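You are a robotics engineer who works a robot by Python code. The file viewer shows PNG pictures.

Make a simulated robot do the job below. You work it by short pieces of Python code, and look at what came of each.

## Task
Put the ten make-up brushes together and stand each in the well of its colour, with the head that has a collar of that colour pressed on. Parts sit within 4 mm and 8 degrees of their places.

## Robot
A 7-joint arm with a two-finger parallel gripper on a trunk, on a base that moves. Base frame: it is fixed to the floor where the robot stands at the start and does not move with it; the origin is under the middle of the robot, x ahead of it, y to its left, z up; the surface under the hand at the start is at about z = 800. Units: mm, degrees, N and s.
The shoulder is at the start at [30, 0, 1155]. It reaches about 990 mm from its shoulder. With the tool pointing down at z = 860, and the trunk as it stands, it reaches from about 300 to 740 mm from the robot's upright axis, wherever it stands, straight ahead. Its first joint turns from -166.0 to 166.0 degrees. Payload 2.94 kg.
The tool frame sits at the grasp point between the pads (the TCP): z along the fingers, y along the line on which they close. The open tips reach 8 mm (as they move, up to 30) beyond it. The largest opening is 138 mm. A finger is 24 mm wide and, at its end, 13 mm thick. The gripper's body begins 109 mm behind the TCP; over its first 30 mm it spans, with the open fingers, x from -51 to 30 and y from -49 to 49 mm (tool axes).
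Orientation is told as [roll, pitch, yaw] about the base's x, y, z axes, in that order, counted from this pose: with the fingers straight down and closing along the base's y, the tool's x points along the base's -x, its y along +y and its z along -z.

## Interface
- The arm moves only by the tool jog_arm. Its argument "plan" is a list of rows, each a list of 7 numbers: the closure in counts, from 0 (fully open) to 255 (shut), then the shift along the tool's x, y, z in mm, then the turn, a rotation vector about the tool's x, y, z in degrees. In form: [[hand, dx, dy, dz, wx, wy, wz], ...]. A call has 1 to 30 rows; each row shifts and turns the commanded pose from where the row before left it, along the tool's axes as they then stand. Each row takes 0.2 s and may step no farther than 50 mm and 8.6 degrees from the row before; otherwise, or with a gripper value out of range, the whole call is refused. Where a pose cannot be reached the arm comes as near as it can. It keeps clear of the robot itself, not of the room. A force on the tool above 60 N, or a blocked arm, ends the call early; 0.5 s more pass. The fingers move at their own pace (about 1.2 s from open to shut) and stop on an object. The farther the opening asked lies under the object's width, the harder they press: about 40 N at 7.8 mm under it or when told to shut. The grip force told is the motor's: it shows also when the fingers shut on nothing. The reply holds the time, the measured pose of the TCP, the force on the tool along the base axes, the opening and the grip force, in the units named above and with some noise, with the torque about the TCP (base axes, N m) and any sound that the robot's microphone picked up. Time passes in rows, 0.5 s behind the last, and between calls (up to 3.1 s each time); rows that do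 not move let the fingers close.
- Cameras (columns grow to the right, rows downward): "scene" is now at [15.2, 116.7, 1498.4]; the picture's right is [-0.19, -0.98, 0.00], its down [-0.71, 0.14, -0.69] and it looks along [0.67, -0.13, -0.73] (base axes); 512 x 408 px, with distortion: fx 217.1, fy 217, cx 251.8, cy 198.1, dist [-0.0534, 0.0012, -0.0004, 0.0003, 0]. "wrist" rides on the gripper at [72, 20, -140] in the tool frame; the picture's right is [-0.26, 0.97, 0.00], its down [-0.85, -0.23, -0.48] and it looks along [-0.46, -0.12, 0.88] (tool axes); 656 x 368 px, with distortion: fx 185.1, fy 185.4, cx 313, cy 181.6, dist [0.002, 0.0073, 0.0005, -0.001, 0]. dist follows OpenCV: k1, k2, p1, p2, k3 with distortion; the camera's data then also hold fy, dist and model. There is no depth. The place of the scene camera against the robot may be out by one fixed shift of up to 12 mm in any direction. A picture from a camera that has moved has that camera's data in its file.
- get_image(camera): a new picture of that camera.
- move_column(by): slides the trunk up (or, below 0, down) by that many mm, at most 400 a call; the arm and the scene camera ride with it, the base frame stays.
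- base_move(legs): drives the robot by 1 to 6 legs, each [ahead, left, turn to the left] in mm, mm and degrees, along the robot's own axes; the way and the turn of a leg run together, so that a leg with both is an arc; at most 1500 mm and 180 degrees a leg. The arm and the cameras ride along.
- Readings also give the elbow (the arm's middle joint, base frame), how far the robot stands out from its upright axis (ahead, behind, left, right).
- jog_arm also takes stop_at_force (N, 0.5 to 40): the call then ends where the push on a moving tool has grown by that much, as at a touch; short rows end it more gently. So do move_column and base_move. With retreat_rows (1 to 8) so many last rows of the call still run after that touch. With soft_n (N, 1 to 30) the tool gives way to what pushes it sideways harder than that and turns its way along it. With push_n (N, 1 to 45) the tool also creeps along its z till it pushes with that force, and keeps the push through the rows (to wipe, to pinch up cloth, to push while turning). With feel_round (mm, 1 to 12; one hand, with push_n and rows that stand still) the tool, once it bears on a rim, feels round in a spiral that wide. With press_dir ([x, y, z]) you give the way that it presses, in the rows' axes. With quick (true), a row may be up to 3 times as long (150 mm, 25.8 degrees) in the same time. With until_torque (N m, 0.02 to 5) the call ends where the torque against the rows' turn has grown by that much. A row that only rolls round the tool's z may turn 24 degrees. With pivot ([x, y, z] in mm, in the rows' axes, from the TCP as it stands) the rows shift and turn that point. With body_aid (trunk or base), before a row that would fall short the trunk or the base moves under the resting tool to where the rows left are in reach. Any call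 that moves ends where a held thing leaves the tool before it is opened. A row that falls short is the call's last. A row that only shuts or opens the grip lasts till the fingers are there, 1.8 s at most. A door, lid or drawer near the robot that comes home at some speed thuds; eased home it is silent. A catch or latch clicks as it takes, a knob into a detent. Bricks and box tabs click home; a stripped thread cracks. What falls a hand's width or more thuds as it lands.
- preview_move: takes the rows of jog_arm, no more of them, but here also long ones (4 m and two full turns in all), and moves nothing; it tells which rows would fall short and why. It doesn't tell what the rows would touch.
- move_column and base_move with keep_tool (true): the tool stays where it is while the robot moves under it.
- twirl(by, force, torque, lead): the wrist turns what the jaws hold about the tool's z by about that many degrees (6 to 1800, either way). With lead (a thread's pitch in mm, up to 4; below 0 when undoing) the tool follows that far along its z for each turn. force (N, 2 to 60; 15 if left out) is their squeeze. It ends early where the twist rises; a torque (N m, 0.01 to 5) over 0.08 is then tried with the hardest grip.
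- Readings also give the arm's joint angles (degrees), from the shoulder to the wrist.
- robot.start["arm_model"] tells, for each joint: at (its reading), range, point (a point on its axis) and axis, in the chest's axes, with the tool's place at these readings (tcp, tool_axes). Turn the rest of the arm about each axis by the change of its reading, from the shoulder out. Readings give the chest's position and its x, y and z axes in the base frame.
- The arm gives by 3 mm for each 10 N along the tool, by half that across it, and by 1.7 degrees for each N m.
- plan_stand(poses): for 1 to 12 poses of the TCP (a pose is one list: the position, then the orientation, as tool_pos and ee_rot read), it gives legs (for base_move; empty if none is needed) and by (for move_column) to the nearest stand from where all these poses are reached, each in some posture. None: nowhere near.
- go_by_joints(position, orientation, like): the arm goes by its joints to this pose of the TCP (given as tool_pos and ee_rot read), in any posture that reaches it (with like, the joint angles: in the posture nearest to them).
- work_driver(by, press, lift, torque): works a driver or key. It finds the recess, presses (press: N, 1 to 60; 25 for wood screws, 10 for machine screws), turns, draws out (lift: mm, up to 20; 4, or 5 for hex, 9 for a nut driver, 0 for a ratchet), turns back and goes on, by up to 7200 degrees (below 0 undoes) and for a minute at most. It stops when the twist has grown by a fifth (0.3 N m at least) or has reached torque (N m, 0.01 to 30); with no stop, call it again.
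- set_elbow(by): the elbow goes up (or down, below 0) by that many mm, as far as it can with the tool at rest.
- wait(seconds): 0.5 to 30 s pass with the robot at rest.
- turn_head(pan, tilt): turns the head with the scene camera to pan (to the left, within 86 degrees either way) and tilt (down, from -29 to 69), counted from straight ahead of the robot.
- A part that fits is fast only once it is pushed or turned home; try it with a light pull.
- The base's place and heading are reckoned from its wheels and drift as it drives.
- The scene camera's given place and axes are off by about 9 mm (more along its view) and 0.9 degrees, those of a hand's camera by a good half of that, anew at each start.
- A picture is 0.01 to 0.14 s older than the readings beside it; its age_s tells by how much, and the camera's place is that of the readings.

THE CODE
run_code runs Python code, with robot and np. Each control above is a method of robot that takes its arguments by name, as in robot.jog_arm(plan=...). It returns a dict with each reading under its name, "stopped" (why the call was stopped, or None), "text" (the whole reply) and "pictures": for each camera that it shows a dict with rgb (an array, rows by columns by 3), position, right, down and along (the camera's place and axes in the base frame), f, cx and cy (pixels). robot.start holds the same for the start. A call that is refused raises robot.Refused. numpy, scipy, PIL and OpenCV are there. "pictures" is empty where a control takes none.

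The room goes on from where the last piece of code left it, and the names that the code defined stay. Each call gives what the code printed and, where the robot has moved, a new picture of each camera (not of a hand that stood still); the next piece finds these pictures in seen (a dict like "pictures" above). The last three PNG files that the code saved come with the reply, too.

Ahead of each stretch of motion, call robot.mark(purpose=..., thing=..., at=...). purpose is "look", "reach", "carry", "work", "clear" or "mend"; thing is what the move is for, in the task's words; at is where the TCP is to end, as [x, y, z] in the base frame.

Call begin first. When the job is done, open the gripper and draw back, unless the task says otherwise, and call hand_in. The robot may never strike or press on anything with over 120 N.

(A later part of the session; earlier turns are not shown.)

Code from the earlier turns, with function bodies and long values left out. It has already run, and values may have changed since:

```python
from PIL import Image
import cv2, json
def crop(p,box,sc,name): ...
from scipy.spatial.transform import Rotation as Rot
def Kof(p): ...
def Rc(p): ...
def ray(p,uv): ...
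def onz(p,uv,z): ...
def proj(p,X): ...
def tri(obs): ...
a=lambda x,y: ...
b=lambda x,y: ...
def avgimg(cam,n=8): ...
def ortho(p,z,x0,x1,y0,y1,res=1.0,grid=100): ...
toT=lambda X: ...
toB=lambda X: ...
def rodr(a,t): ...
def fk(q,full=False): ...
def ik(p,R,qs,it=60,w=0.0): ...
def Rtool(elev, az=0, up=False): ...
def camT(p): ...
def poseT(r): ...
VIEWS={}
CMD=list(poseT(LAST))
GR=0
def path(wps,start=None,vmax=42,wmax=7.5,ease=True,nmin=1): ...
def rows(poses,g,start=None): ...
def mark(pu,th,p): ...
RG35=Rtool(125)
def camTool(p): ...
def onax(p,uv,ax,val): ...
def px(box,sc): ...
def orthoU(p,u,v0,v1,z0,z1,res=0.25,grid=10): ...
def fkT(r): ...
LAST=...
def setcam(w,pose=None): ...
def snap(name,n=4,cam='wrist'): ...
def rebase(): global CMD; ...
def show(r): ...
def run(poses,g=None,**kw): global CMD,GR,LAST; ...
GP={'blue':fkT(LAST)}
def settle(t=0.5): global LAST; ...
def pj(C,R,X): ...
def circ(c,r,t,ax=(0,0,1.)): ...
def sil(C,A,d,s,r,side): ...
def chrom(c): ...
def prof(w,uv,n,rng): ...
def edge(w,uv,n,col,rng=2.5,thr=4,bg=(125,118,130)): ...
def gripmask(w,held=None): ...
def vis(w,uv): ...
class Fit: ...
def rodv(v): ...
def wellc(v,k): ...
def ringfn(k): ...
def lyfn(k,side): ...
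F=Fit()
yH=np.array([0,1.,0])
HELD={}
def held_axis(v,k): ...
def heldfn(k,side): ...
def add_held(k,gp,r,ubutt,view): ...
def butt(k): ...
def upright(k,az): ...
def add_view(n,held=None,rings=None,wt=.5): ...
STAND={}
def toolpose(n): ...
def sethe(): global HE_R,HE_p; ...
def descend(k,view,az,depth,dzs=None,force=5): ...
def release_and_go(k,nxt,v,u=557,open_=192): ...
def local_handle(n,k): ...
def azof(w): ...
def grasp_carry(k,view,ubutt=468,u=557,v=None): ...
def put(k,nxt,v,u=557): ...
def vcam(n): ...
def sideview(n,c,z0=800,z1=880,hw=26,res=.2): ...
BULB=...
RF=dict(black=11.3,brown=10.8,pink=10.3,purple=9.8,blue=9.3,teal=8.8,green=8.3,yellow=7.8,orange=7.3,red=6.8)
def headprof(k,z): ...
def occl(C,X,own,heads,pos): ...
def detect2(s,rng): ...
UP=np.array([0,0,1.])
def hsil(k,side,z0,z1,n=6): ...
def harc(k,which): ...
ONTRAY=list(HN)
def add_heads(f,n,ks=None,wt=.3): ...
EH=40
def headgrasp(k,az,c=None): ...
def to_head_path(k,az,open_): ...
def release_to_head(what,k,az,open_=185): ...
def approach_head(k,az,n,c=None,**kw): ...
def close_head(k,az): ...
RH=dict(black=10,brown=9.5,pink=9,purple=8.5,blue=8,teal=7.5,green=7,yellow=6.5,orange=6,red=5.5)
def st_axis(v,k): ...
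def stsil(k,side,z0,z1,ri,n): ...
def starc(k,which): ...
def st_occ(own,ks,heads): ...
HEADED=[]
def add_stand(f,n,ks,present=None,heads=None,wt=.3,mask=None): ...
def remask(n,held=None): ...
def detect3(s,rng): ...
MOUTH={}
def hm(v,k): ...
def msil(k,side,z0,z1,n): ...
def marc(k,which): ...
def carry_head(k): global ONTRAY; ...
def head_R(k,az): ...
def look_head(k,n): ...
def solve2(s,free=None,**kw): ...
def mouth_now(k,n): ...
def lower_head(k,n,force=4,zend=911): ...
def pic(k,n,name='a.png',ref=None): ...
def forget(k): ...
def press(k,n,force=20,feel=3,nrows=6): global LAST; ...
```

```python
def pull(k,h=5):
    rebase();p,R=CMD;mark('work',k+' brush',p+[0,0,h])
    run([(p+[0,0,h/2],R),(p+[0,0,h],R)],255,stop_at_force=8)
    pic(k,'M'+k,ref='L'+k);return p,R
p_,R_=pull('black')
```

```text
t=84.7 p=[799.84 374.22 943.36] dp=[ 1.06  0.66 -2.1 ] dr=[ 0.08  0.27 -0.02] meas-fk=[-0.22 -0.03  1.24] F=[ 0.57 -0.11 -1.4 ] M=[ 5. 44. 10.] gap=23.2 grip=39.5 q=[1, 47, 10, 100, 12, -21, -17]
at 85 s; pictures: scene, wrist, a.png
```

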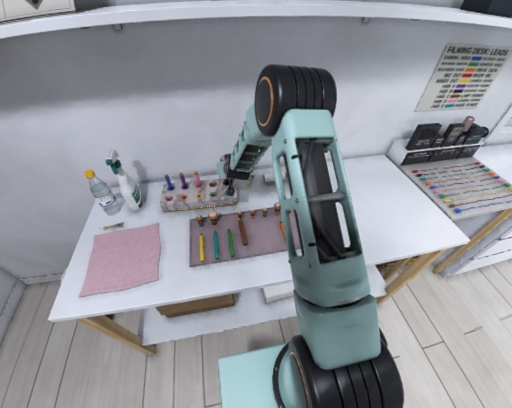

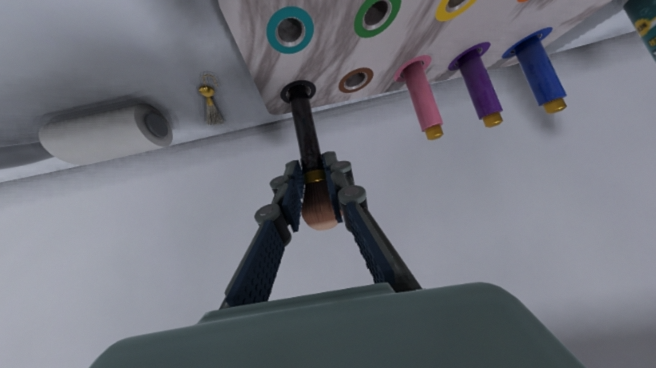

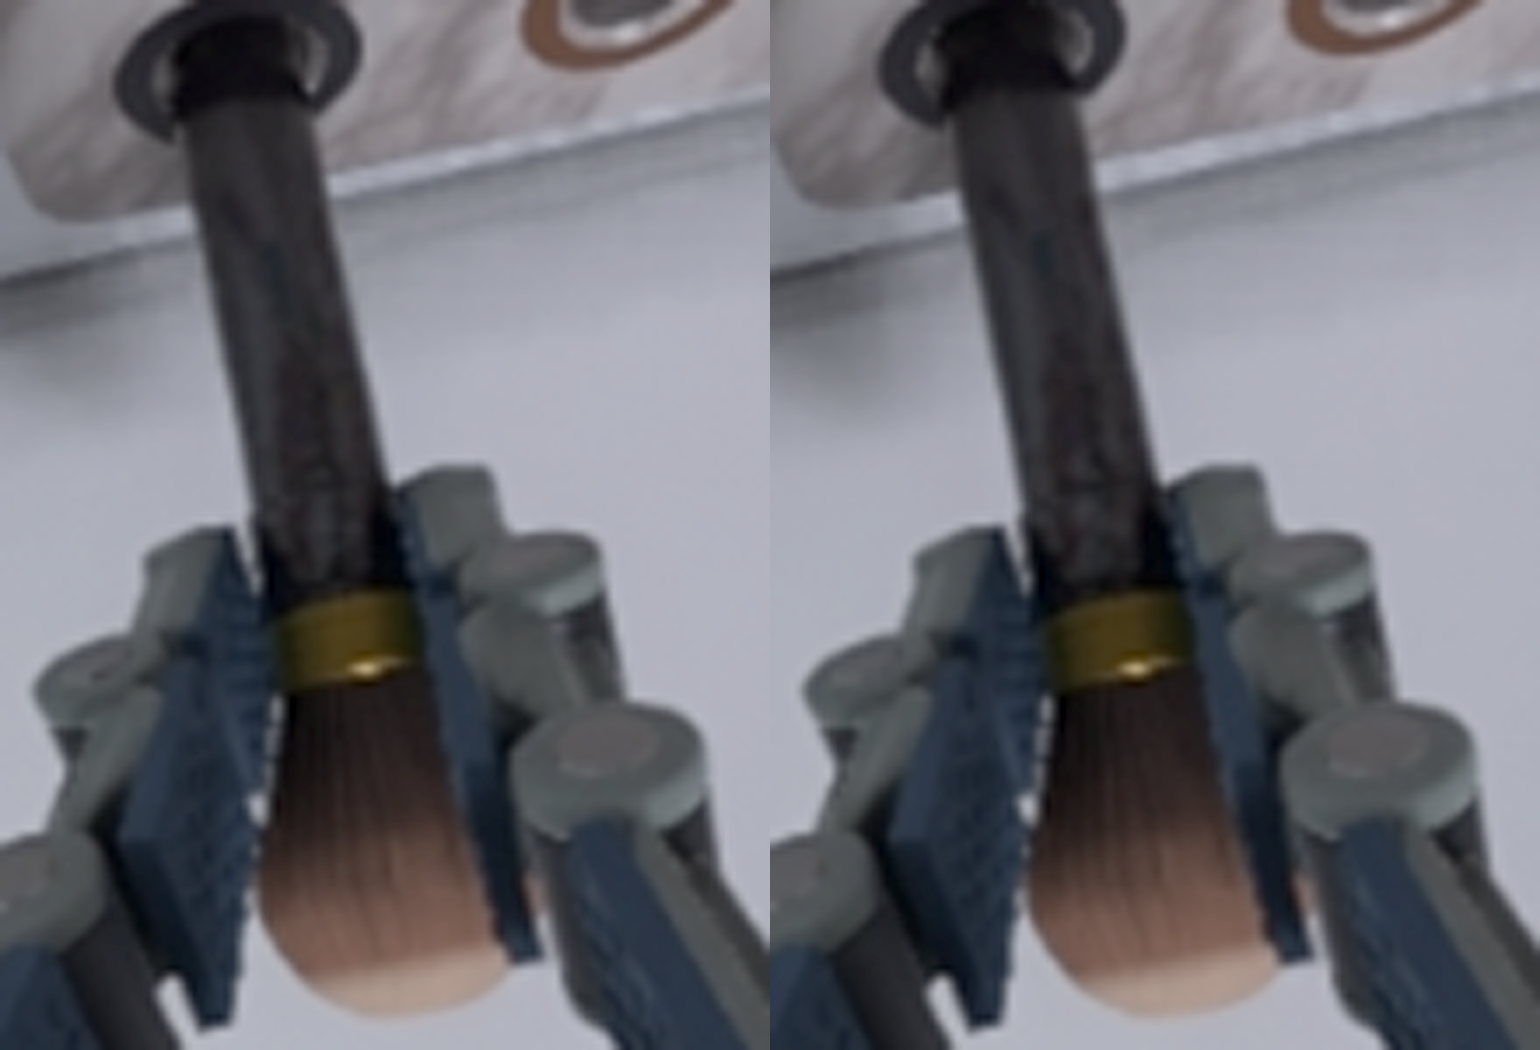

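```python
def setdown(p,R):
    run([(p+[0,0,2],R),(p+[0,0,.5],R),(p+[0,0,-1],R)],255,stop_at_force=3)
def release_head_go_handle(k,nxt,v,u=557):
    rebase();p,R=CMD;az=np.degrees(np.arctan2(R[1,2],R[0,2]))
    mark('clear',k+' brush',p-50*R[:,2]);run([(p,R)],184);HEADED.append(k)
    a_=p-50*R[:,2];tp=np.array([u,v,849.])
    m1=np.array([0.45*a_[0]+0.55*600,0.6*a_[1]+0.4*v,972.]);m2=np.array([u+8,0.1*a_[1]+0.9*v,915.])
    mark('reach',nxt+' handle',tp-[0,0,11])
    pl=path([(a_,R),(m1,Rtool(68,az*.6)),(m2,Rtool(115,az*.1)),(tp+[0,0,14],RG35),(tp,RG35)])
    run(pl,[184]*4+[192]*(len(pl)-4));settle()
    snap('P'+nxt);Image.fromarray(ortho(VIEWS['P'+nxt],815,470,700,v-110,v+110,0.2,20)).save('a.png')
setdown(p_,R_)
release_head_go_handle('black','brown',349.5,588)
crop(snap('S',6,'scene'),(150,140,300,290),6,'b.png')
```

```text
t=86.1 p=[799.07 372.65 940.53] dp=[ 0.29 -0.92  1.07] dr=[ 0.02  0.14 -0.08] meas-fk=[-1.32  1.72 -0.03] F=[ 0.03 -0.09 -0.4 ] M=[9. 3. 0.] gap=23.2 grip=39.9 q=[1, 47, 10, 100, 11, -21, -17]
STOPPED: stopped in row 3: the force on the tool changed by as much as was asked; the commanded pose now lies on the row's line, as far along as the tool got
  >> stopped in row 3: the force on the tool changed by as much as was asked; the commanded pose now lies on the row's line, as far along as the tool got
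t=86.6 p=[798.86 372.78 940.09] dp=[-0.21  0.14 -0.44] dr=[ 0.09  0.11 -0.04] meas-fk=[-1.21  1.54  0.41] F=[ 0.79 -0.14  0.5 ] M=[-9. -3.  0.] gap=38.5 grip=0.0 q=[1, 47, 10, 100, 11, -21, -16]
  >> mean force: [0.09, 0.13, -0.19]
t=89.9 p=[588.6  350.74 849.88] dp=[0.6  1.24 0.88] dr=[0.08 0.13 0.2 ] meas-fk=[-0.34  0.6  -0.18] F=[-0.23 -0.83  0.8 ] M=[ 9.  3. 10.] gap=34.3 grip=0.2 q=[-12, 73, -15, 50, 16, 94, -2]
t=90.4 p=[588.42 351.37 850.22] dp=[0.42 1.87 1.22] dr=[0.08 0.02 0.23] meas-fk=[ 0.13  0.07 -0.22] F=[-1.09  0.67  0.3 ] M=[ -6. -13.  30.] gap=34.3 grip=0.0 q=[-12, 73, -15, 50, 16, 93, -2]
  >> mean force: [0.41, -0.1, -0.46]
at 90 s; pictures: scene, wrist, a.png, b.png
```

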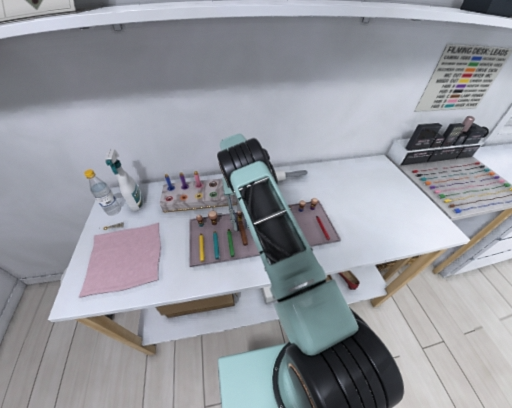

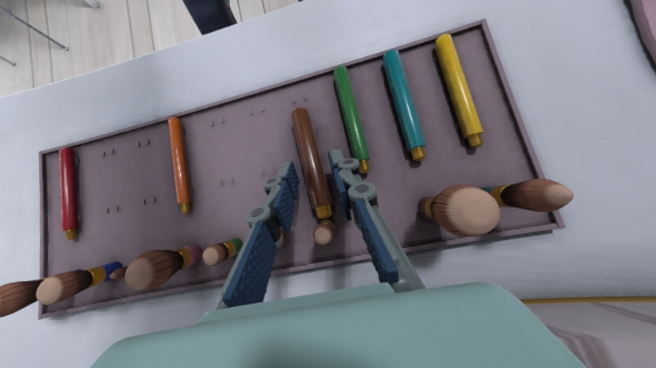

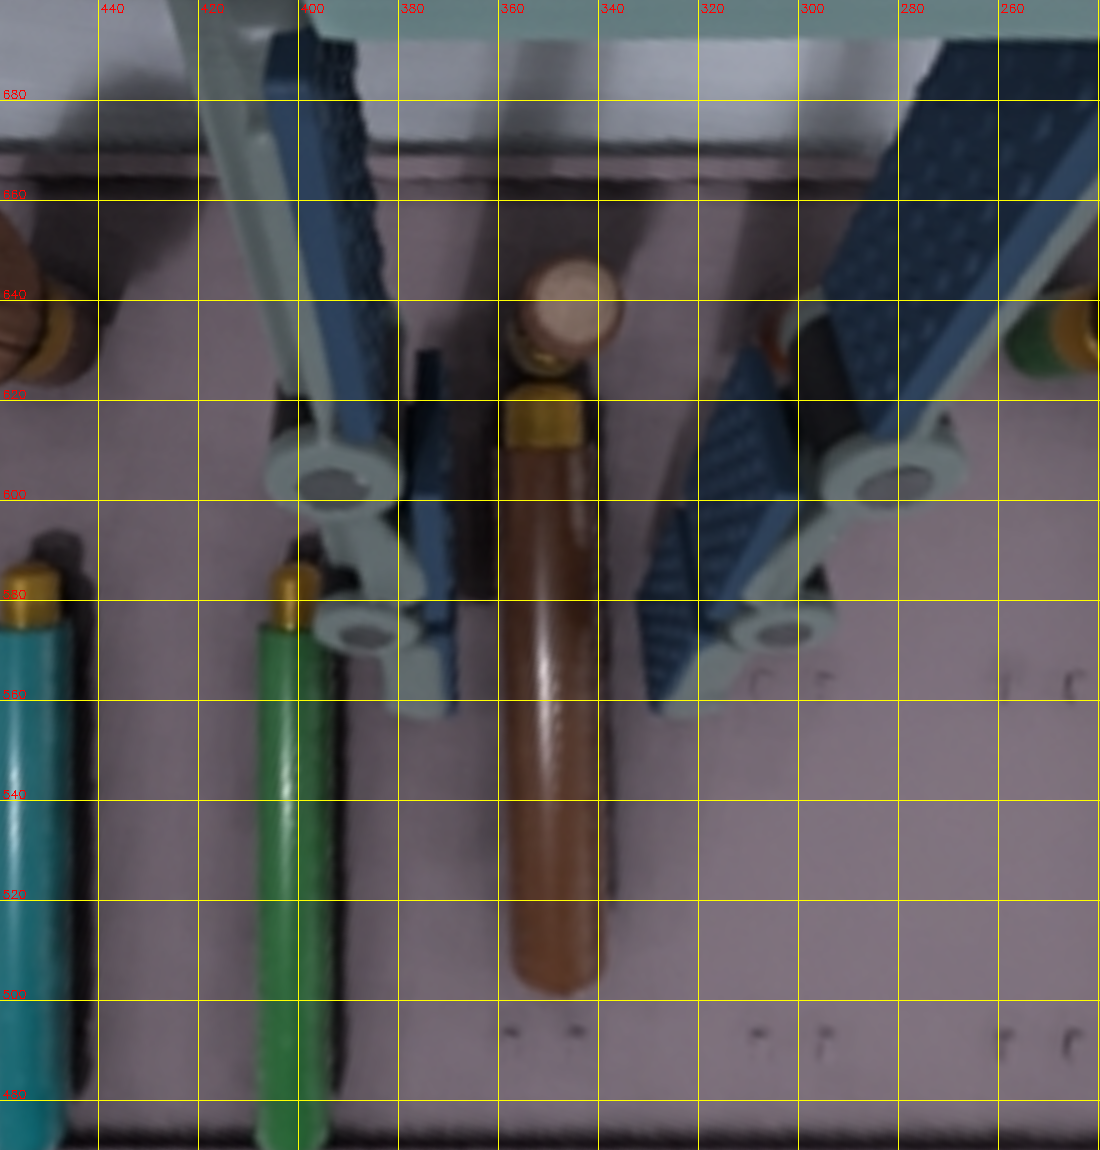

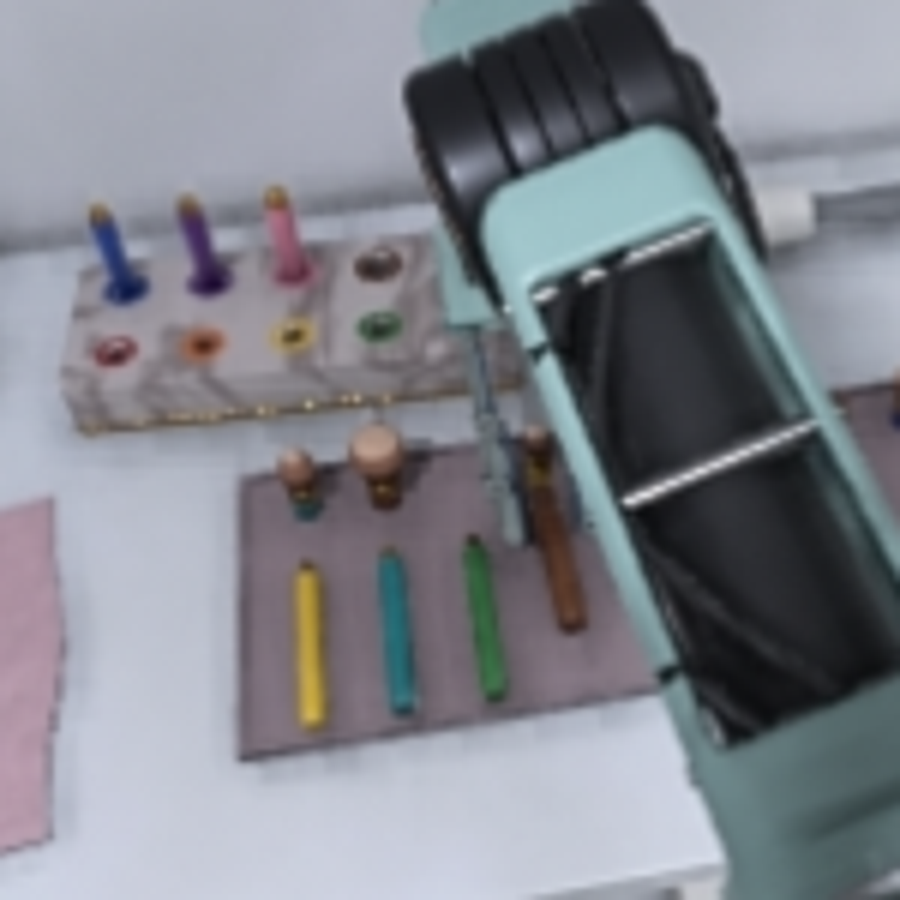

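```python
def freefn(side):
    S=np.linspace(14,100,18)
    def f(v,C):
        h=v['fb'];A=np.array([503.5,h[0],h[1]]);d=np.array([100,h[2],h[3]])/100
        return sil(C,A,d,S,h[4],side),A+np.outer(S,d)
    return f
n='Pbrown';VIEWS[n]['mask']=gripmask(VIEWS[n]);F.par('e_'+n,np.zeros(6),[.7,.7,.7,.1,.1,.1]);add_heads(F,n,[k for k in ONTRAY],wt=.2)
for k in ('red','orange','green','teal','yellow'):
    for sd in(-1,1): F.add(n,lyfn(k,sd),k,wt=.15)
F.solve(free=['e_'+n],rngs=(2.5,1.5));print(F.v['e_'+n])
res={}
for k in('brown','green'):
    f=Fit();f.v=dict(F.v);f.par('fb',[348,815.5,2,0,9.4] if k=='brown' else [401.5,813,0,0,6.9],[3,3,3,3,.5])
    for n in('W9','Ppink','Gpink','Gpurple','Ablack','Bblack','Pbrown'):
        for sd in(-1,1):
            fn=freefn(sd) if k=='brown' else (lambda g_:(lambda v,C:tuple(x-[35,0,0] for x in g_(v,C+[35,0,0]))))(freefn(sd))
            f.add(n,fn,k,wt=.3)
    f.solve(free=['fb'],rngs=(3,2,1.5));print(k,f.v['fb'],f.sd['fb'],f.rms);res[k]=f
f=res['brown']
Image.fromarray(np.hstack([f.draw('Gpink',(380,90,480,250),5),f.draw('W9',(500,60,620,220),5),f.draw('Ablack',(170,50,290,210),5)])).save('a.png')
```

```text
[ 0.23 -0.4  -0.42  0.02 -0.02  0.03]
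brown [347.57 816.03   2.5    0.06   9.45] [0.37 0.48 0.64 0.73 0.16] {'W9': (18, 0.15), 'Ppink': (24, 0.24), 'Gpink': (26, 0.33), 'Gpurple': (18, 0.17), 'Ablack': (3, 0.27), 'Pbrown': (33, 0.3)}
green [400.87 812.84  -0.63   0.5    7.16] [0.19 0.26 0.35 0.44 0.09] {'W9': (17, 0.23), 'Ppink': (25, 0.3), 'Gpink': (22, 0.17), 'Gpurple': (11, 0.17), 'Ablack': (36, 0.31), 'Bblack': (26, 0.59), 'Pbrown': (34, 0.45)}
at 90 s; pictures: a.png
```

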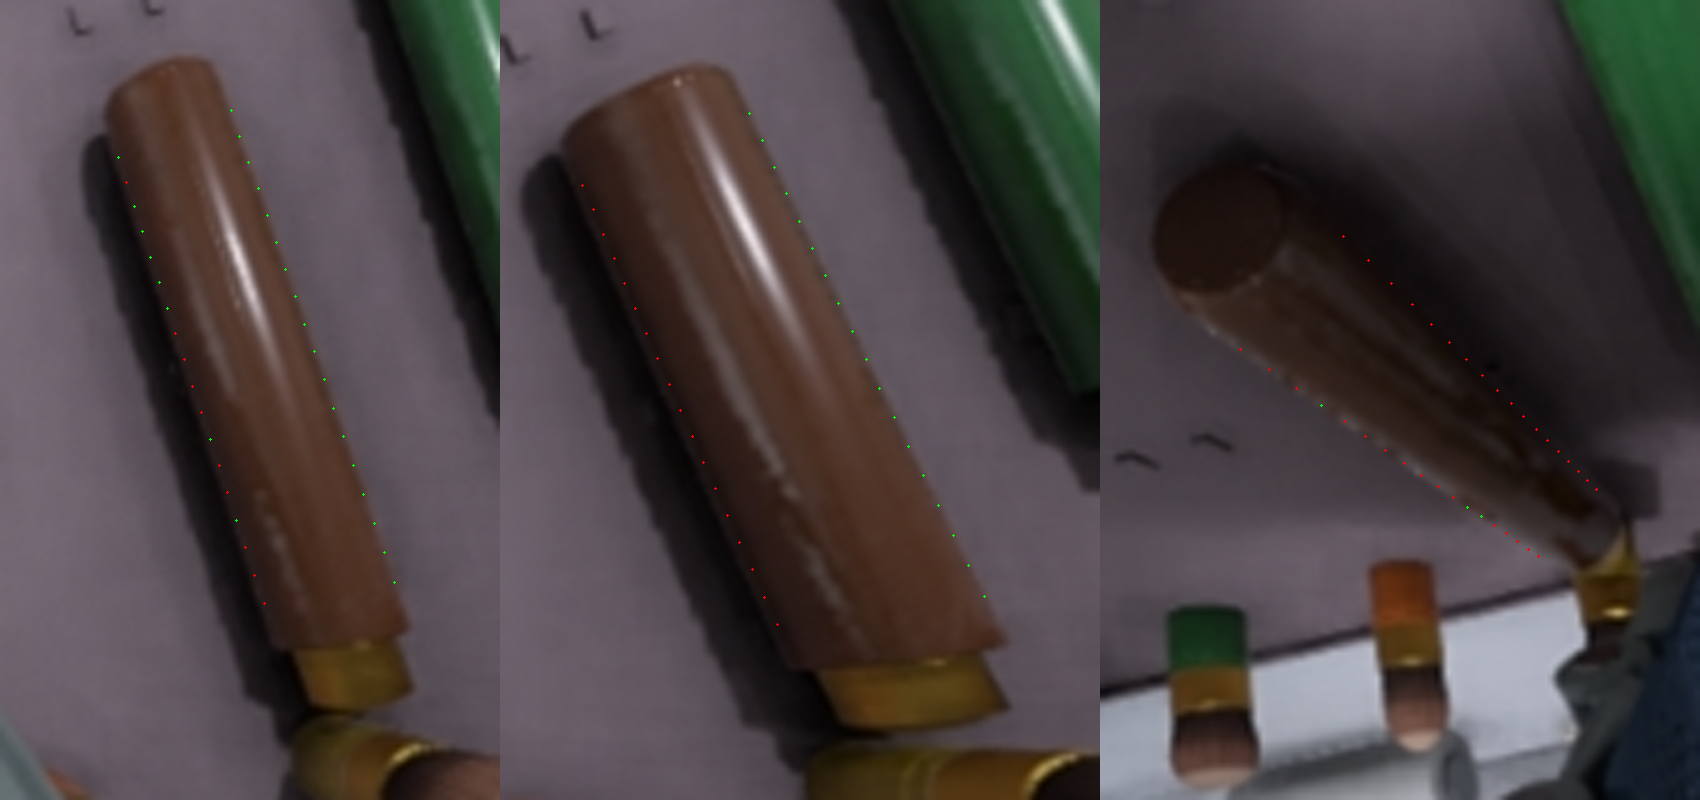

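```python
def blend(a=.55):
    global CMD
    p,R=fkT(LAST);CMD=[CMD[0]+a*(p-CMD[0]),rodv(a*Rot.from_matrix(R@CMD[1].T).as_rotvec(degrees=True))@CMD[1]]
def add_held(k,gp,r,ubutt,view):
    p,R=gp;G=R.T@np.array([-10,0,805.7+r+.4-p[2]]);G[1]=0
    d=R.T@np.array([1.,0,0]);d[1]=0;d/=np.linalg.norm(d);n=R.T@np.array([0,0,1.]);n[1]=0
    HELD[k]=dict(G=G,d=d,n=n,L=p[0]-10-ubutt,r=r)
    F.par('g_'+k,[0,0,0,0,r-.2],[.3,.5,.6,.3,1])
    for sd in(-1,1): F.add('T:'+view,heldfn(k,sd),k if k not in('black','brown') else 'black',wt=.3,nomask=True)
def add_view2(n,k=None):
    keep=dict(STAND)
    for j in HEADED: STAND[j+'_b']=(np.r_[F.v['w_'+j][:2],913],UP,BULB[j][0]-804,BULB[j][1])
    add_view(n,k);STAND.clear();STAND.update(keep)
    if k: remask(n,k);add_stand(F,n,[j for j in STAND if j not in HEADED and j!=k])
def grasp_carry(k,view,ubutt=468,u=557,v=None,yaw=0,back=0,zg=838.2):
    blend();Rg=Rtool(125,yaw)
    if v is None: h=local_handle(view,k);v=h[0]+.8*h[1]
    tp=np.array([u,v,zg])
    run(path([(tp,Rg)],vmax=5,nmin=3),GR)
    run([tuple(CMD)],255)
    GP[k]=fkT(LAST);gap=LAST['finger_gap'];snap('G'+k,2)
    assert 8<gap<24
    add_held(k,GP[k],RH[k],ubutt,'H'+k)
    w=wellc(F.v,k);az=azof(w);Rp=upright(k,az);B,_=butt(k);tp=w+[0,0,13]-Rp@B
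    blend();p=CMD[0];mark('carry',k+' handle',tp-[0,0,52])
    f=lambda t:p[1]+(tp[1]-p[1])*t
    wps=([(p+[-back,0,7],Rg)] if back else [])+[(p+[-back*1.3,0,42],Rg),(np.array([p[0]+.2*(tp[0]-p[0]),f(.25),972.]),Rtool(97,az*.3)),(np.array([p[0]+.72*(tp[0]-p[0]),f(.85),985.]),Rtool(52,az*.85)),(tp+[0,0,12],Rp),(tp,Rp)]
    pl=path(wps) if not back else path(wps[:1],vmax=6)+path(wps[1:],start=list(wps[0]))
    run(pl,255);settle()
    snap('H'+k);add_view2('H'+k,k)
    F.solve(free=['e_H'+k,'g_'+k]+['s_'+j for j in STAND if j not in HEADED],rngs=(3,2,1.5));print(F.rms['H'+k],F.rms['T:H'+k],F.v['e_H'+k],F.v['g_'+k])
    p,R=toolpose('H'+k);B,d=butt(k);print('butt',p+R@B,'dir',R@d*57.3,'well',w)
    a_=F.draw('H'+k,(230,50,390,230),5);b_=cv2.resize(VIEWS['G'+k]['rgb'][50:230,230:390],None,fx=5,fy=5,interpolation=cv2.INTER_CUBIC)
    Image.fromarray(np.hstack([b_,a_])).save('a.png')
grasp_carry('brown','Pbrown',ubutt=503.5,u=589,v=349.6,yaw=1.4,back=6,zg=838.6)
```

```text
t=91.4 p=[589.75 348.59 838.89] dp=[ 0.75 -1.01  0.29] dr=[ 0.01 -0.02 -0.34] meas-fk=[-1.09  0.77 -0.79] F=[-0.66 -0.24 -0.4 ] M=[-28. -10.   0.] gap=34.3 grip=0.1 q=[-12, 74, -15, 49, 15, 93, -3]
t=92.2 p=[588.34 348.94 838.23] dp=[-0.66 -0.66 -0.37] dr=[-0.02  0.06 -0.33] meas-fk=[-0.44  0.46 -0.33] F=[0.  0.  0.1] M=[ -9.  -3. -30.] gap=19.9 grip=40.2 q=[-12, 74, -15, 50, 15, 93, -3]
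  >> mean force: [0.11, 0.04, 0.22]
t=95.9 p=[803.   435.66 943.77] dp=[-0.18 -0.89  1.11] dr=[-0.03  0.09  0.05] meas-fk=[-1.42 -0.19  0.03] F=[ 0.08  0.67 -0.5 ] M=[ -3.   9. -40.] gap=19.9 grip=39.5 q=[-7, 48, 7, 98, 12, -22, -15]
t=96.4 p=[802.4  436.81 943.45] dp=[-0.78  0.25  0.79] dr=[-0.05  0.18  0.14] meas-fk=[-1.01 -1.41 -0.05] F=[-0.2   0.25 -1.  ] M=[-27. -42. -40.] gap=19.9 grip=39.8 q=[-7, 48, 7, 98, 13, -21, -15]
  >> mean force: [-0.25, 0.03, -0.5]
(340, 0.13) (32, 0.15) [ 0.07 -0.86 -0.35 -0.01 -0.01 -0.06] [-0.03  0.01  0.01  0.    9.31]
butt [824.52 439.56 858.19] dir [ 0.17  0.07 57.3 ] well [825.5  440.27 844.82]
at 96 s; pictures: scene, wrist, a.png
```

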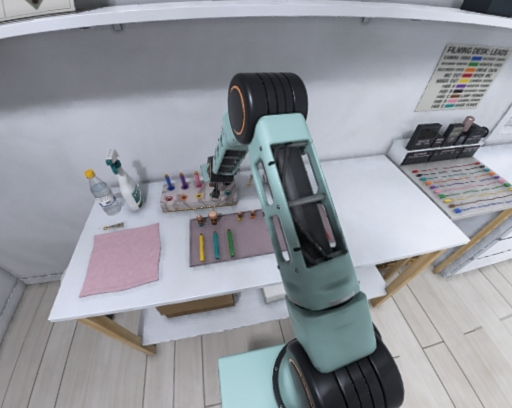

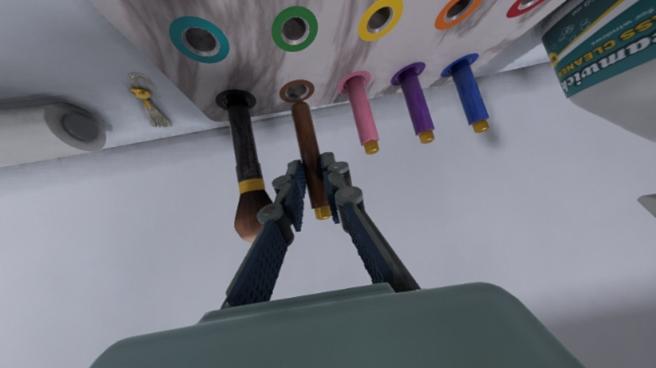

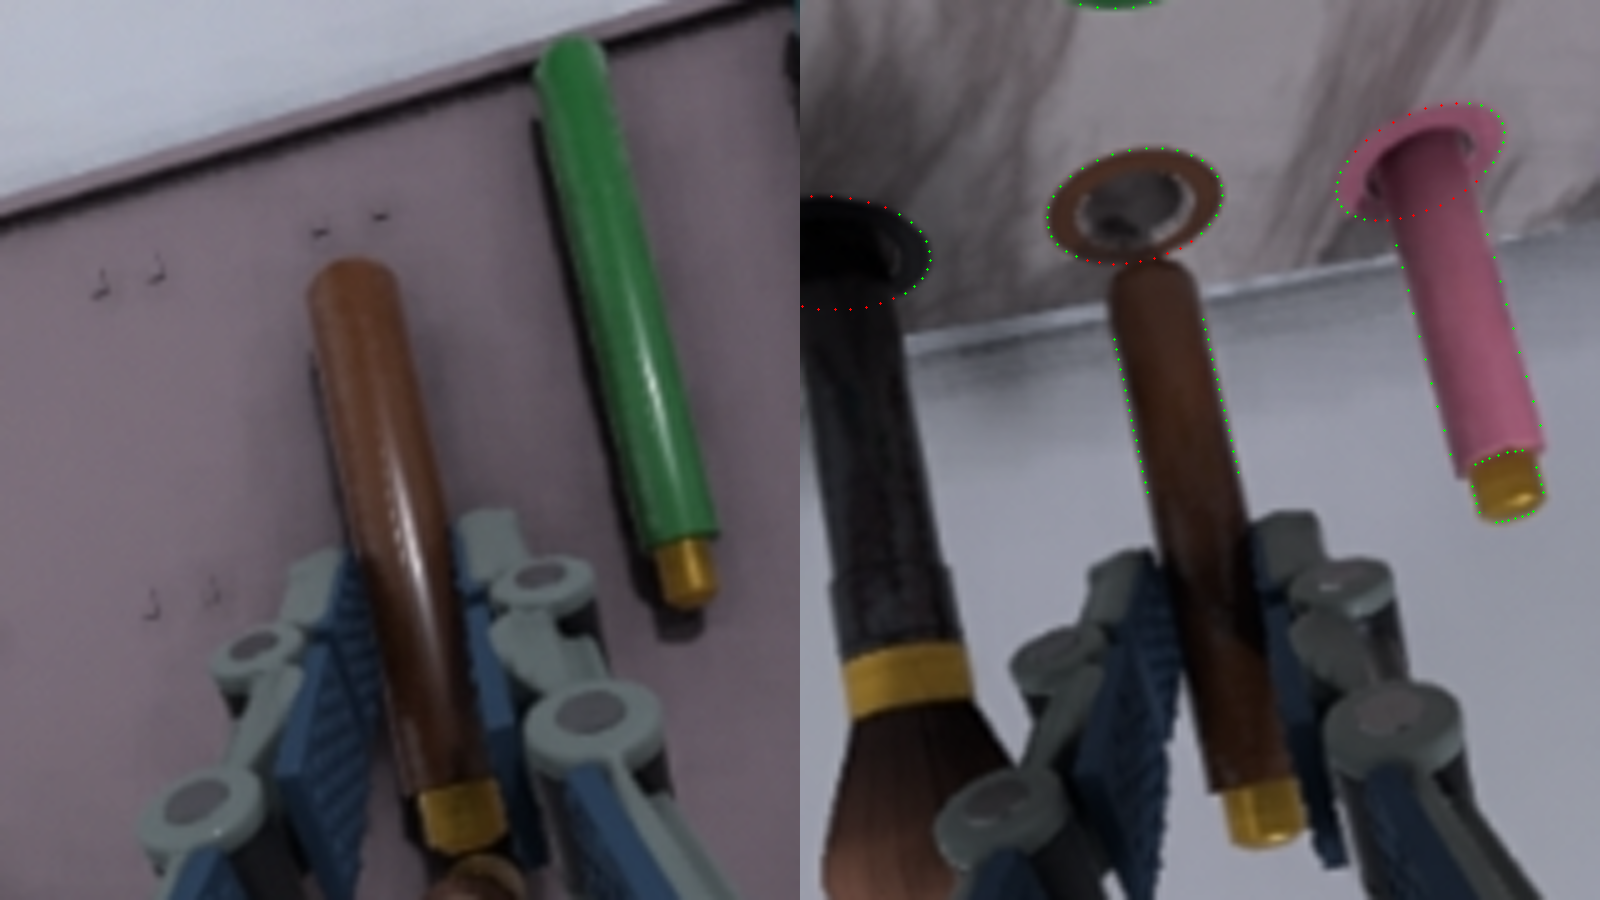

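```python
def descend(k,view,az,depth=44,force=4.5):
    blend();p,R=toolpose(view);e=F.v['e_'+view];B,d=butt(k);Rn=upright(k,az)
    w=wellc(F.v,k);z0=(p+R@B)[2];off=-.7*e[:3]
    zs=[z0-2.5,z0-6]
    while zs[-1]>w[2]-depth:
        h=zs[-1]-w[2];zs.append(zs[-1]-(3 if h>-6 else (4.8 if h>-depth+16 else 2)))
    r=run([(np.r_[w[:2],z]-Rn@B+off,Rn) for z in zs],255,stop_at_force=force)
    p,R=fkT(r);print('butt now',p+R@B,'well',w);return r
def put(k):
    r=descend(k,'H'+k,azof(wellc(F.v,k)))
    p,R=fkT(r);B,d=butt(k);zb=(p+R@B)[2]
    snap('I'+k,3);crop(VIEWS['I'+k],(220,50,420,230),4,'b.png')
    assert zb<808.5,'NOT DOWN'
    add_view2('I'+k,k);F.solve(free=['e_I'+k],rngs=(2.5,1.5))
    STAND[k]=(wellc(F.v,k)-[0,0,39],UP,120,RH[k]);F.par('s_'+k,[0,0,0,0,RH[k]-.1,RH[k]-2.4],[.7,.7,1.0,1.0,.4,.4])
def pre_head_look(k):
    n='A'+k;VIEWS[n]['mask']=gripmask(VIEWS[n]);F.par('e_'+n,np.zeros(6),[.7,.7,.7,.1,.1,.1]);add_heads(F,n)
    for j in ('red','orange','green','teal','yellow'):
        if j not in STAND and abs(F.v['h_'+j][0]-F.v['c_'+k][1])<130:
            for sd in(-1,1): F.add(n,lyfn(j,sd),j,wt=.05)
    F.solve(free=['e_'+n],rngs=(2.5,1.5));print(F.rms[n],F.v['e_'+n],F.sd['e_'+n])
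    f=Fit();f.v=dict(F.v);f.par('c_'+k,F.v['c_'+k],[3,3,.2]);add_heads(f,n,[k],wt=.5);f.solve(free=['c_'+k],rngs=(4,2,1.5));print('head here',f.v['c_'+k],'before',F.v['c_'+k],f.rms)
    F.draw(n,(170,80,470,250),5,'a.png')
put('brown');release_to_head('brown handle','brown',6);pre_head_look('brown')
```

```text
t=100.7 p=[804.09 436.85 890.12] dp=[ 0.94 -0.34  5.84] dr=[-0.03  0.1   0.02] meas-fk=[-0.78  0.31  0.58] F=[0.28 0.1  0.5 ] M=[ -6. -13.  10.] gap=19.9 grip=39.9 q=[-6, 55, 8, 96, 11, -26, -14]
STOPPED: stopped in row 19: the force on the tool changed by as much as was asked; the commanded pose now lies on the row's line, as far along as the tool got
  >> stopped in row 19: the force on the tool changed by as much as was asked; the commanded pose now lies on the row's line, as far along as the tool got
butt now [826.25 440.49 805.23] well [825.5  440.27 844.82]
t=101.3 p=[804.09 437.12 889.26] dp=[ 0.01  0.28 -0.86] dr=[-0.04  0.09  0.1 ] meas-fk=[-0.21 -0.08  0.94] F=[-1.14  0.23  0.1 ] M=[  6.  13. -10.] gap=37.6 grip=0.1 q=[-6, 55, 8, 96, 10, -26, -14]
  >> mean force: [0.26, 0.26, 0.04]
t=103.7 p=[575.8  448.18 863.63] dp=[-0.77  1.66 -0.9 ] dr=[ 0.07 -0.22  0.27] meas-fk=[-0.57  0.18 -0.53] F=[-1.07 -0.28 -0.7 ] M=[ 29. -21. -10.] gap=37.6 grip=0.1 q=[-16, 45, 9, 135, 21, -52, -8]
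t=104.2 p=[575.88 447.49 863.86] dp=[-0.7   0.97 -0.66] dr=[ 0.02 -0.13  0.26] meas-fk=[-0.39  0.75 -0.26] F=[-0.52  0.56  0.8 ] M=[-19.  -7.  10.] gap=37.6 grip=0.1 q=[-16, 45, 9, 135, 21, -51, -8]
  >> mean force: [-0.07, 0.41, 0.03]
(307, 0.28) [-0.41 -0.16 -0.34 -0.05 -0.   -0.04] [0.36 0.19 0.23 0.06 0.1  0.06]
head here [634.95 452.77  10.71] before [634.73 452.63  10.75] {'Abrown': (26, 0.22)}
at 104 s; pictures: scene, wrist, b.png, a.png
```

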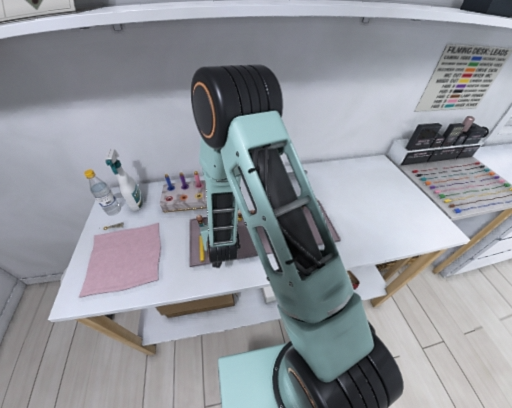

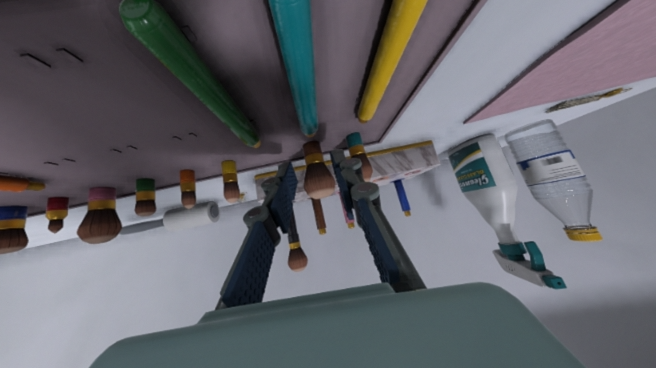

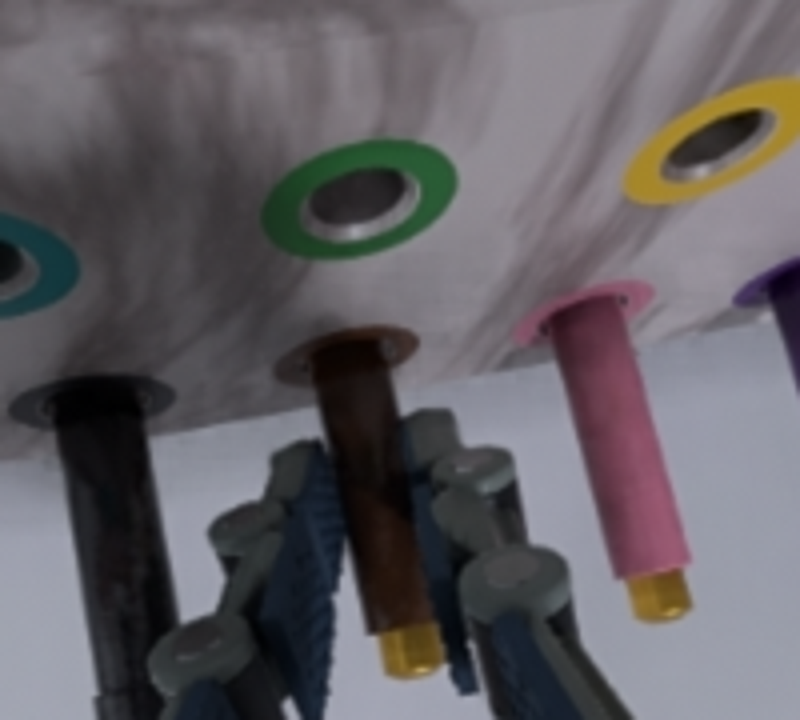

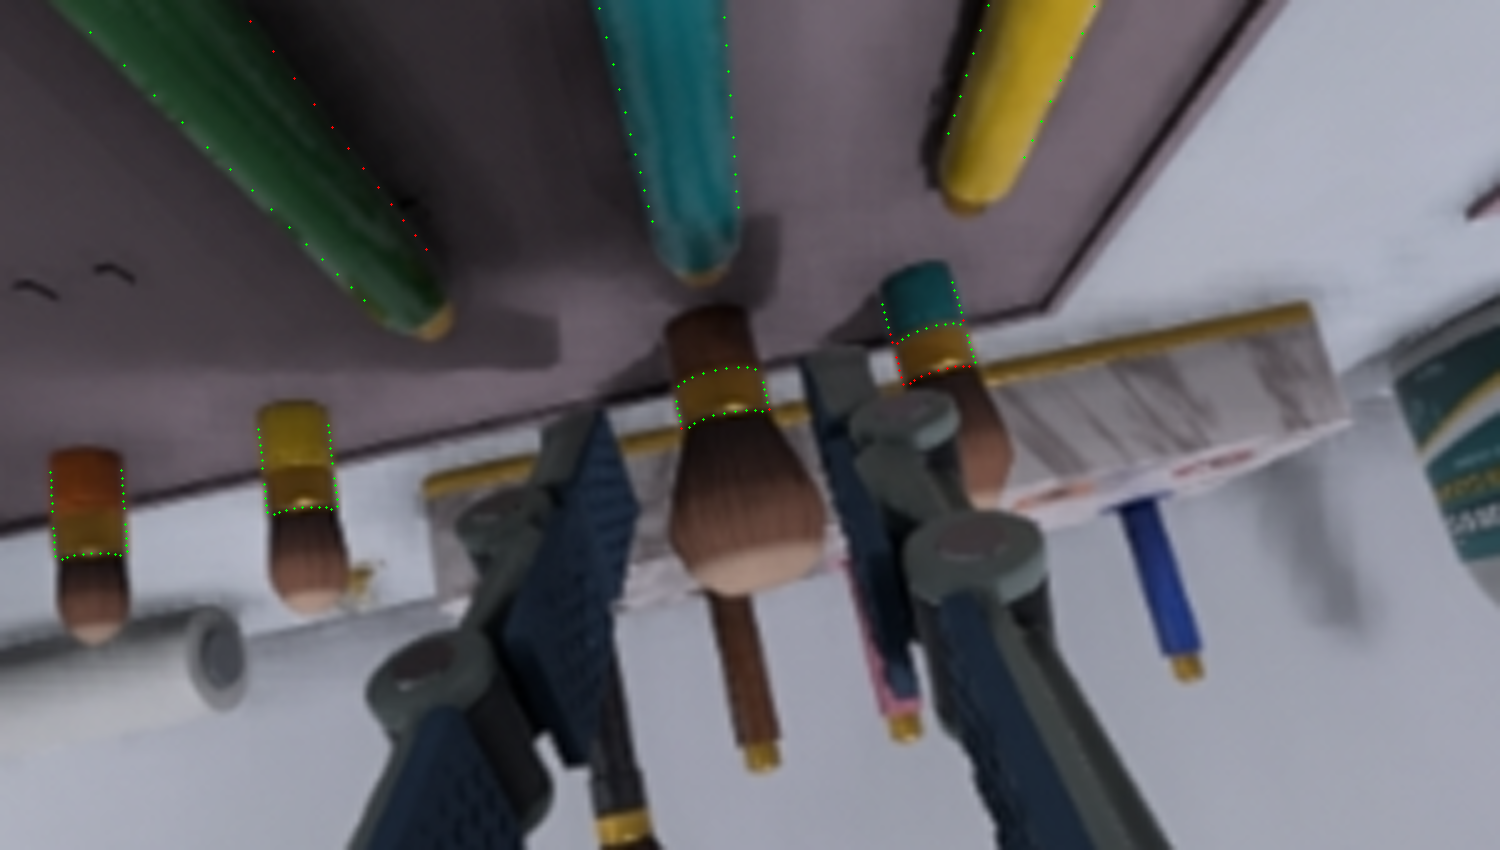

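```python
AZH=dict(brown=6,pink=8,purple=15,blue=19,teal=5,green=8,yellow=12,orange=16,red=20)
def approach_head(k,az,n,c=None,**kw):
    blend();off=-.7*F.v['e_'+n][:3];tp,R=headgrasp(k,az,c)
    run(path([(tp+off-12*R[:,2],R),(tp+off,R)],vmax=12),GR,**kw)
    n='B'+k;snap(n,2);w=VIEWS[n];w['mask']=gripmask(w);F.par('e_'+n,np.zeros(6),[.7,.7,.7,.1,.1,.1]);add_heads(F,n)
    F.solve(free=['e_'+n],rngs=(2.5,1.5));print(F.rms[n],F.v['e_'+n])
    p,R=toolpose(n);o=(np.r_[F.v['c_'+k][:2],806]-p)@Rot.from_euler('z',az,degrees=True).as_matrix();print('head from tool',o);return o
def close_head(k,az):
    n='B'+k;tp,R=headgrasp(k,az);d=(tp-toolpose(n)[0])*.6;d[2]=np.clip(d[2],-.5,1)
    if np.linalg.norm(d)>.7: tp=CMD[0]+d;run([(tp,CMD[1]),(tp,CMD[1])],[GR+6,255])
    else: run([tuple(CMD)],255)
    n='C'+k;snap(n);w=VIEWS[n];w['mask']=gripmask(w);F.par('e_'+n,np.zeros(6),[.7,.7,.7,.1,.1,.1]);add_heads(F,n,[j for j in ONTRAY if j!=k] or [k])
    F.solve(free=['e_'+n],rngs=(2.5,1.5));print(F.rms.get(n),F.v['e_'+n])
    p,R=toolpose(n);print('head from tool',(np.r_[F.v['c_'+k][:2],806]-p)@Rot.from_euler('z',az,degrees=True).as_matrix())
    assert abs(LAST['finger_gap']-2*RF[k]-.6)<1.6,'odd grip'
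def carry_head(k):
    global ONTRAY
    p,R=toolpose('C'+k);M=R.T@(np.r_[F.v['c_'+k][:2],F.v['zf'][0]]-p);M[1]=0;d=R.T@UP;d[1]=0;d/=np.linalg.norm(d)
    MOUTH[k]=(M,d,np.cross(yH,d)*np.sign(np.cross(yH,d)[2]));F.par('m_'+k,np.zeros(5),[.4,.4,.4,.5,.5]);ONTRAY=[j for j in ONTRAY if j!=k]
    T=st_axis(F.v,k)[2];az=AZH[k];R=head_R(k,az);tp=np.r_[T[:2],931]-R@M
    blend();p,R0=CMD;mark('carry',k+' head',tp-[0,0,18]);az0=np.degrees(np.arctan2(R0[1,2],R0[0,2]))
    fw=np.array([np.cos(np.radians(az)),np.sin(np.radians(az)),0])
    q=tp-55*fw+[0,0,16]          # come in along the fingers, in front of the finished brushes
    f=lambda t,z:np.r_[p[:2]+(q[:2]-p[:2])*t,z]
    run(path([(p+[0,0,48],R0),(f(.14,938),Rtool(EH,az0+.15*(az-az0))),(f(.6,q[2]),Rtool(EH,az0+.7*(az-az0))),(q,R),(tp-6*fw+[0,0,8],R),(tp,R)],vmax=38),255);settle(.8)
    look_head(k,'J'+k)
def take_head(k,az):
    o=approach_head(k,az,'A'+k)
    assert abs(o[0]-24)<4 and abs(o[1])<4
    close_head(k,az);carry_head(k)
take_head('brown',6)
```

```text
t=105.5 p=[611.41 450.48 835.56] dp=[ 0.26  0.25 -0.27] dr=[-0.04 -0.24 -0.26] meas-fk=[-1.33 -0.31 -0.26] F=[-0.18  0.79  0.1 ] M=[-16.  15. -20.] gap=37.6 grip=0.1 q=[-15, 51, 8, 127, 20, -50, -9]
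(156, 0.24) [-0.28  0.09 -0.39 -0.    0.   -0.01]
head from tool [ 23.69  -0.42 -29.17]
t=106.3 p=[611.06 450.44 835.28] dp=[-0.09  0.21 -0.56] dr=[-0.03 -0.15 -0.25] meas-fk=[-1.1  -0.53  0.12] F=[ 0.13 -0.06 -0.8 ] M=[-19.  -7.  30.] gap=22.6 grip=40.2 q=[-15, 51, 8, 127, 20, -50, -9]
  >> mean force: [-0.07, 0.12, 0.22]
(155, 0.23) [-0.12 -0.03  0.02 -0.   -0.   -0.01]
head from tool [ 23.89  -0.28 -29.3 ]
t=108.8 p=[801.01 436.95 959.47] dp=[-0.73 -0.82 -0.64] dr=[-0.01 -0.08 -0.3 ] meas-fk=[-0.77  1.66  0.03] F=[ 1.01  0.15 -0.1 ] M=[ 6. 13. 10.] gap=22.6 grip=39.6 q=[-15, 45, -1, 96, 27, -12, -21]
t=109.6 p=[801.48 437.34 959.86] dp=[-0.27 -0.43 -0.26] dr=[ 0.01 -0.08 -0.32] meas-fk=[-0.8   1.52 -0.56] F=[-0.41 -0.04  0.2 ] M=[28. 10. 30.] gap=22.6 grip=40.3 q=[-15, 45, -1, 96, 27, -12, -21]
  >> mean force: [0.22, 0.16, -0.08]
(340, 0.15) (24, 0.29) e [-0.48  0.21 -0.51 -0.03  0.03  0.04] m [ 0.03 -0.03 -0.05  0.01  0.  ] s [-0.01  0.17 -0.16  0.31  9.4   7.04] [0.79 0.36]
mouth [824.76 439.95 930.2 ] dir [-0.05  0.03 57.3 ] spigot [825.35 440.57 919.  ]
at 110 s; pictures: scene, wrist, a.png
```

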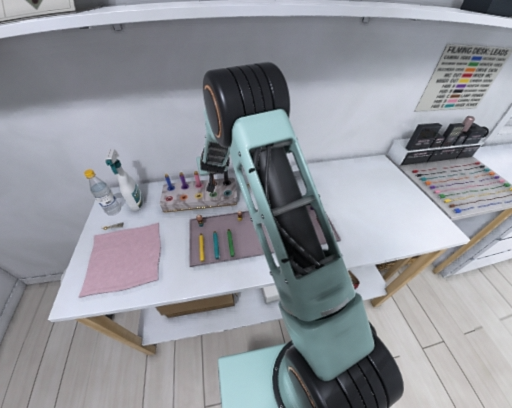

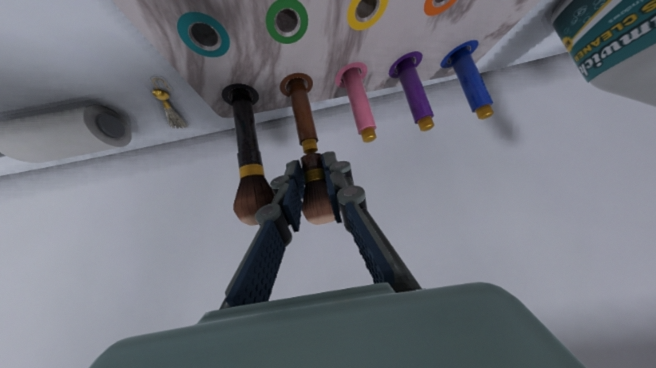

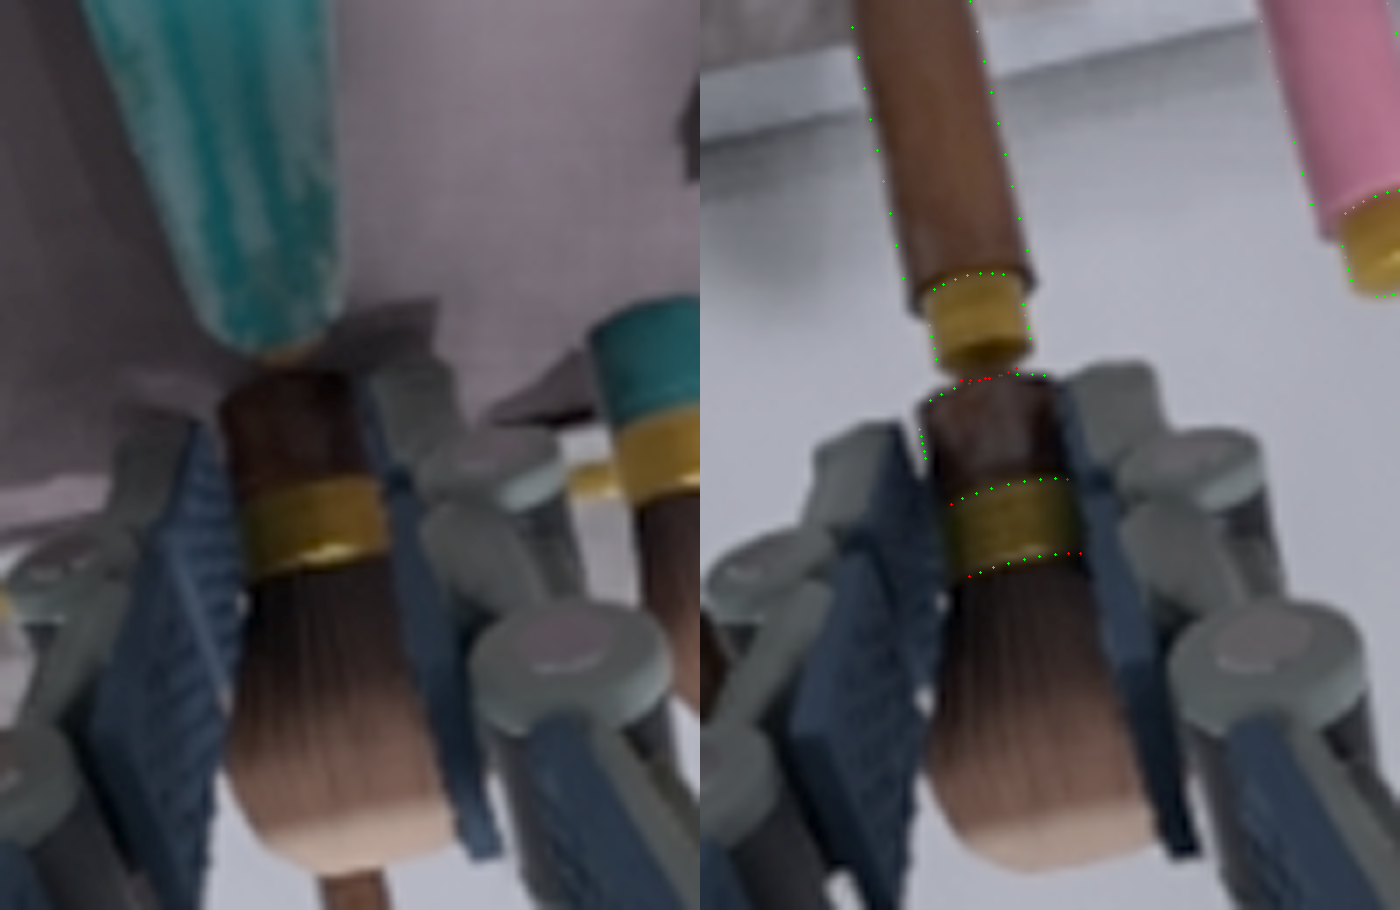

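```python
def push_head(k,force=20,zend=903):
    n='J'+k;blend();p,R=toolpose(n);M,d=hm(F.v,k);T=st_axis(F.v,k)[2];Rn=head_R(k,AZH[k]);off=-.7*F.v['e_'+n][:3]
    z0=(p+R@M)[2];zs=[z0-1.5,z0-3.2]
    while zs[-1]>zend: zs.append(zs[-1]-2)
    mark('work',k+' head',np.r_[T[:2],913]-Rn@M)
    r=run([(np.r_[T[:2],z]-Rn@M+off,Rn) for z in zs],255,stop_at_force=force)
    m=mouth_now(k,n);print('mouth now',m,'spigot',T);pic(k,'L'+k,ref=n);return m,r
m,r=push_head('brown')
```

```text
t=112.8 p=[802.89 438.71 942.17] dp=[0.93 0.82 9.65] dr=[ 0.11 -1.15  0.36] meas-fk=[-0.22 -0.08 -0.07] F=[-2.12 -1.51 14.7 ] M=[  -1. -234.   10.] gap=22.6 grip=40.0 q=[-12, 48, 2, 95, 24, -15, -20]
  >> heard: snap
mouth now [826.89 441.57 913.18] spigot [825.35 440.57 919.  ]
at 113 s; pictures: scene, wrist, a.png
```

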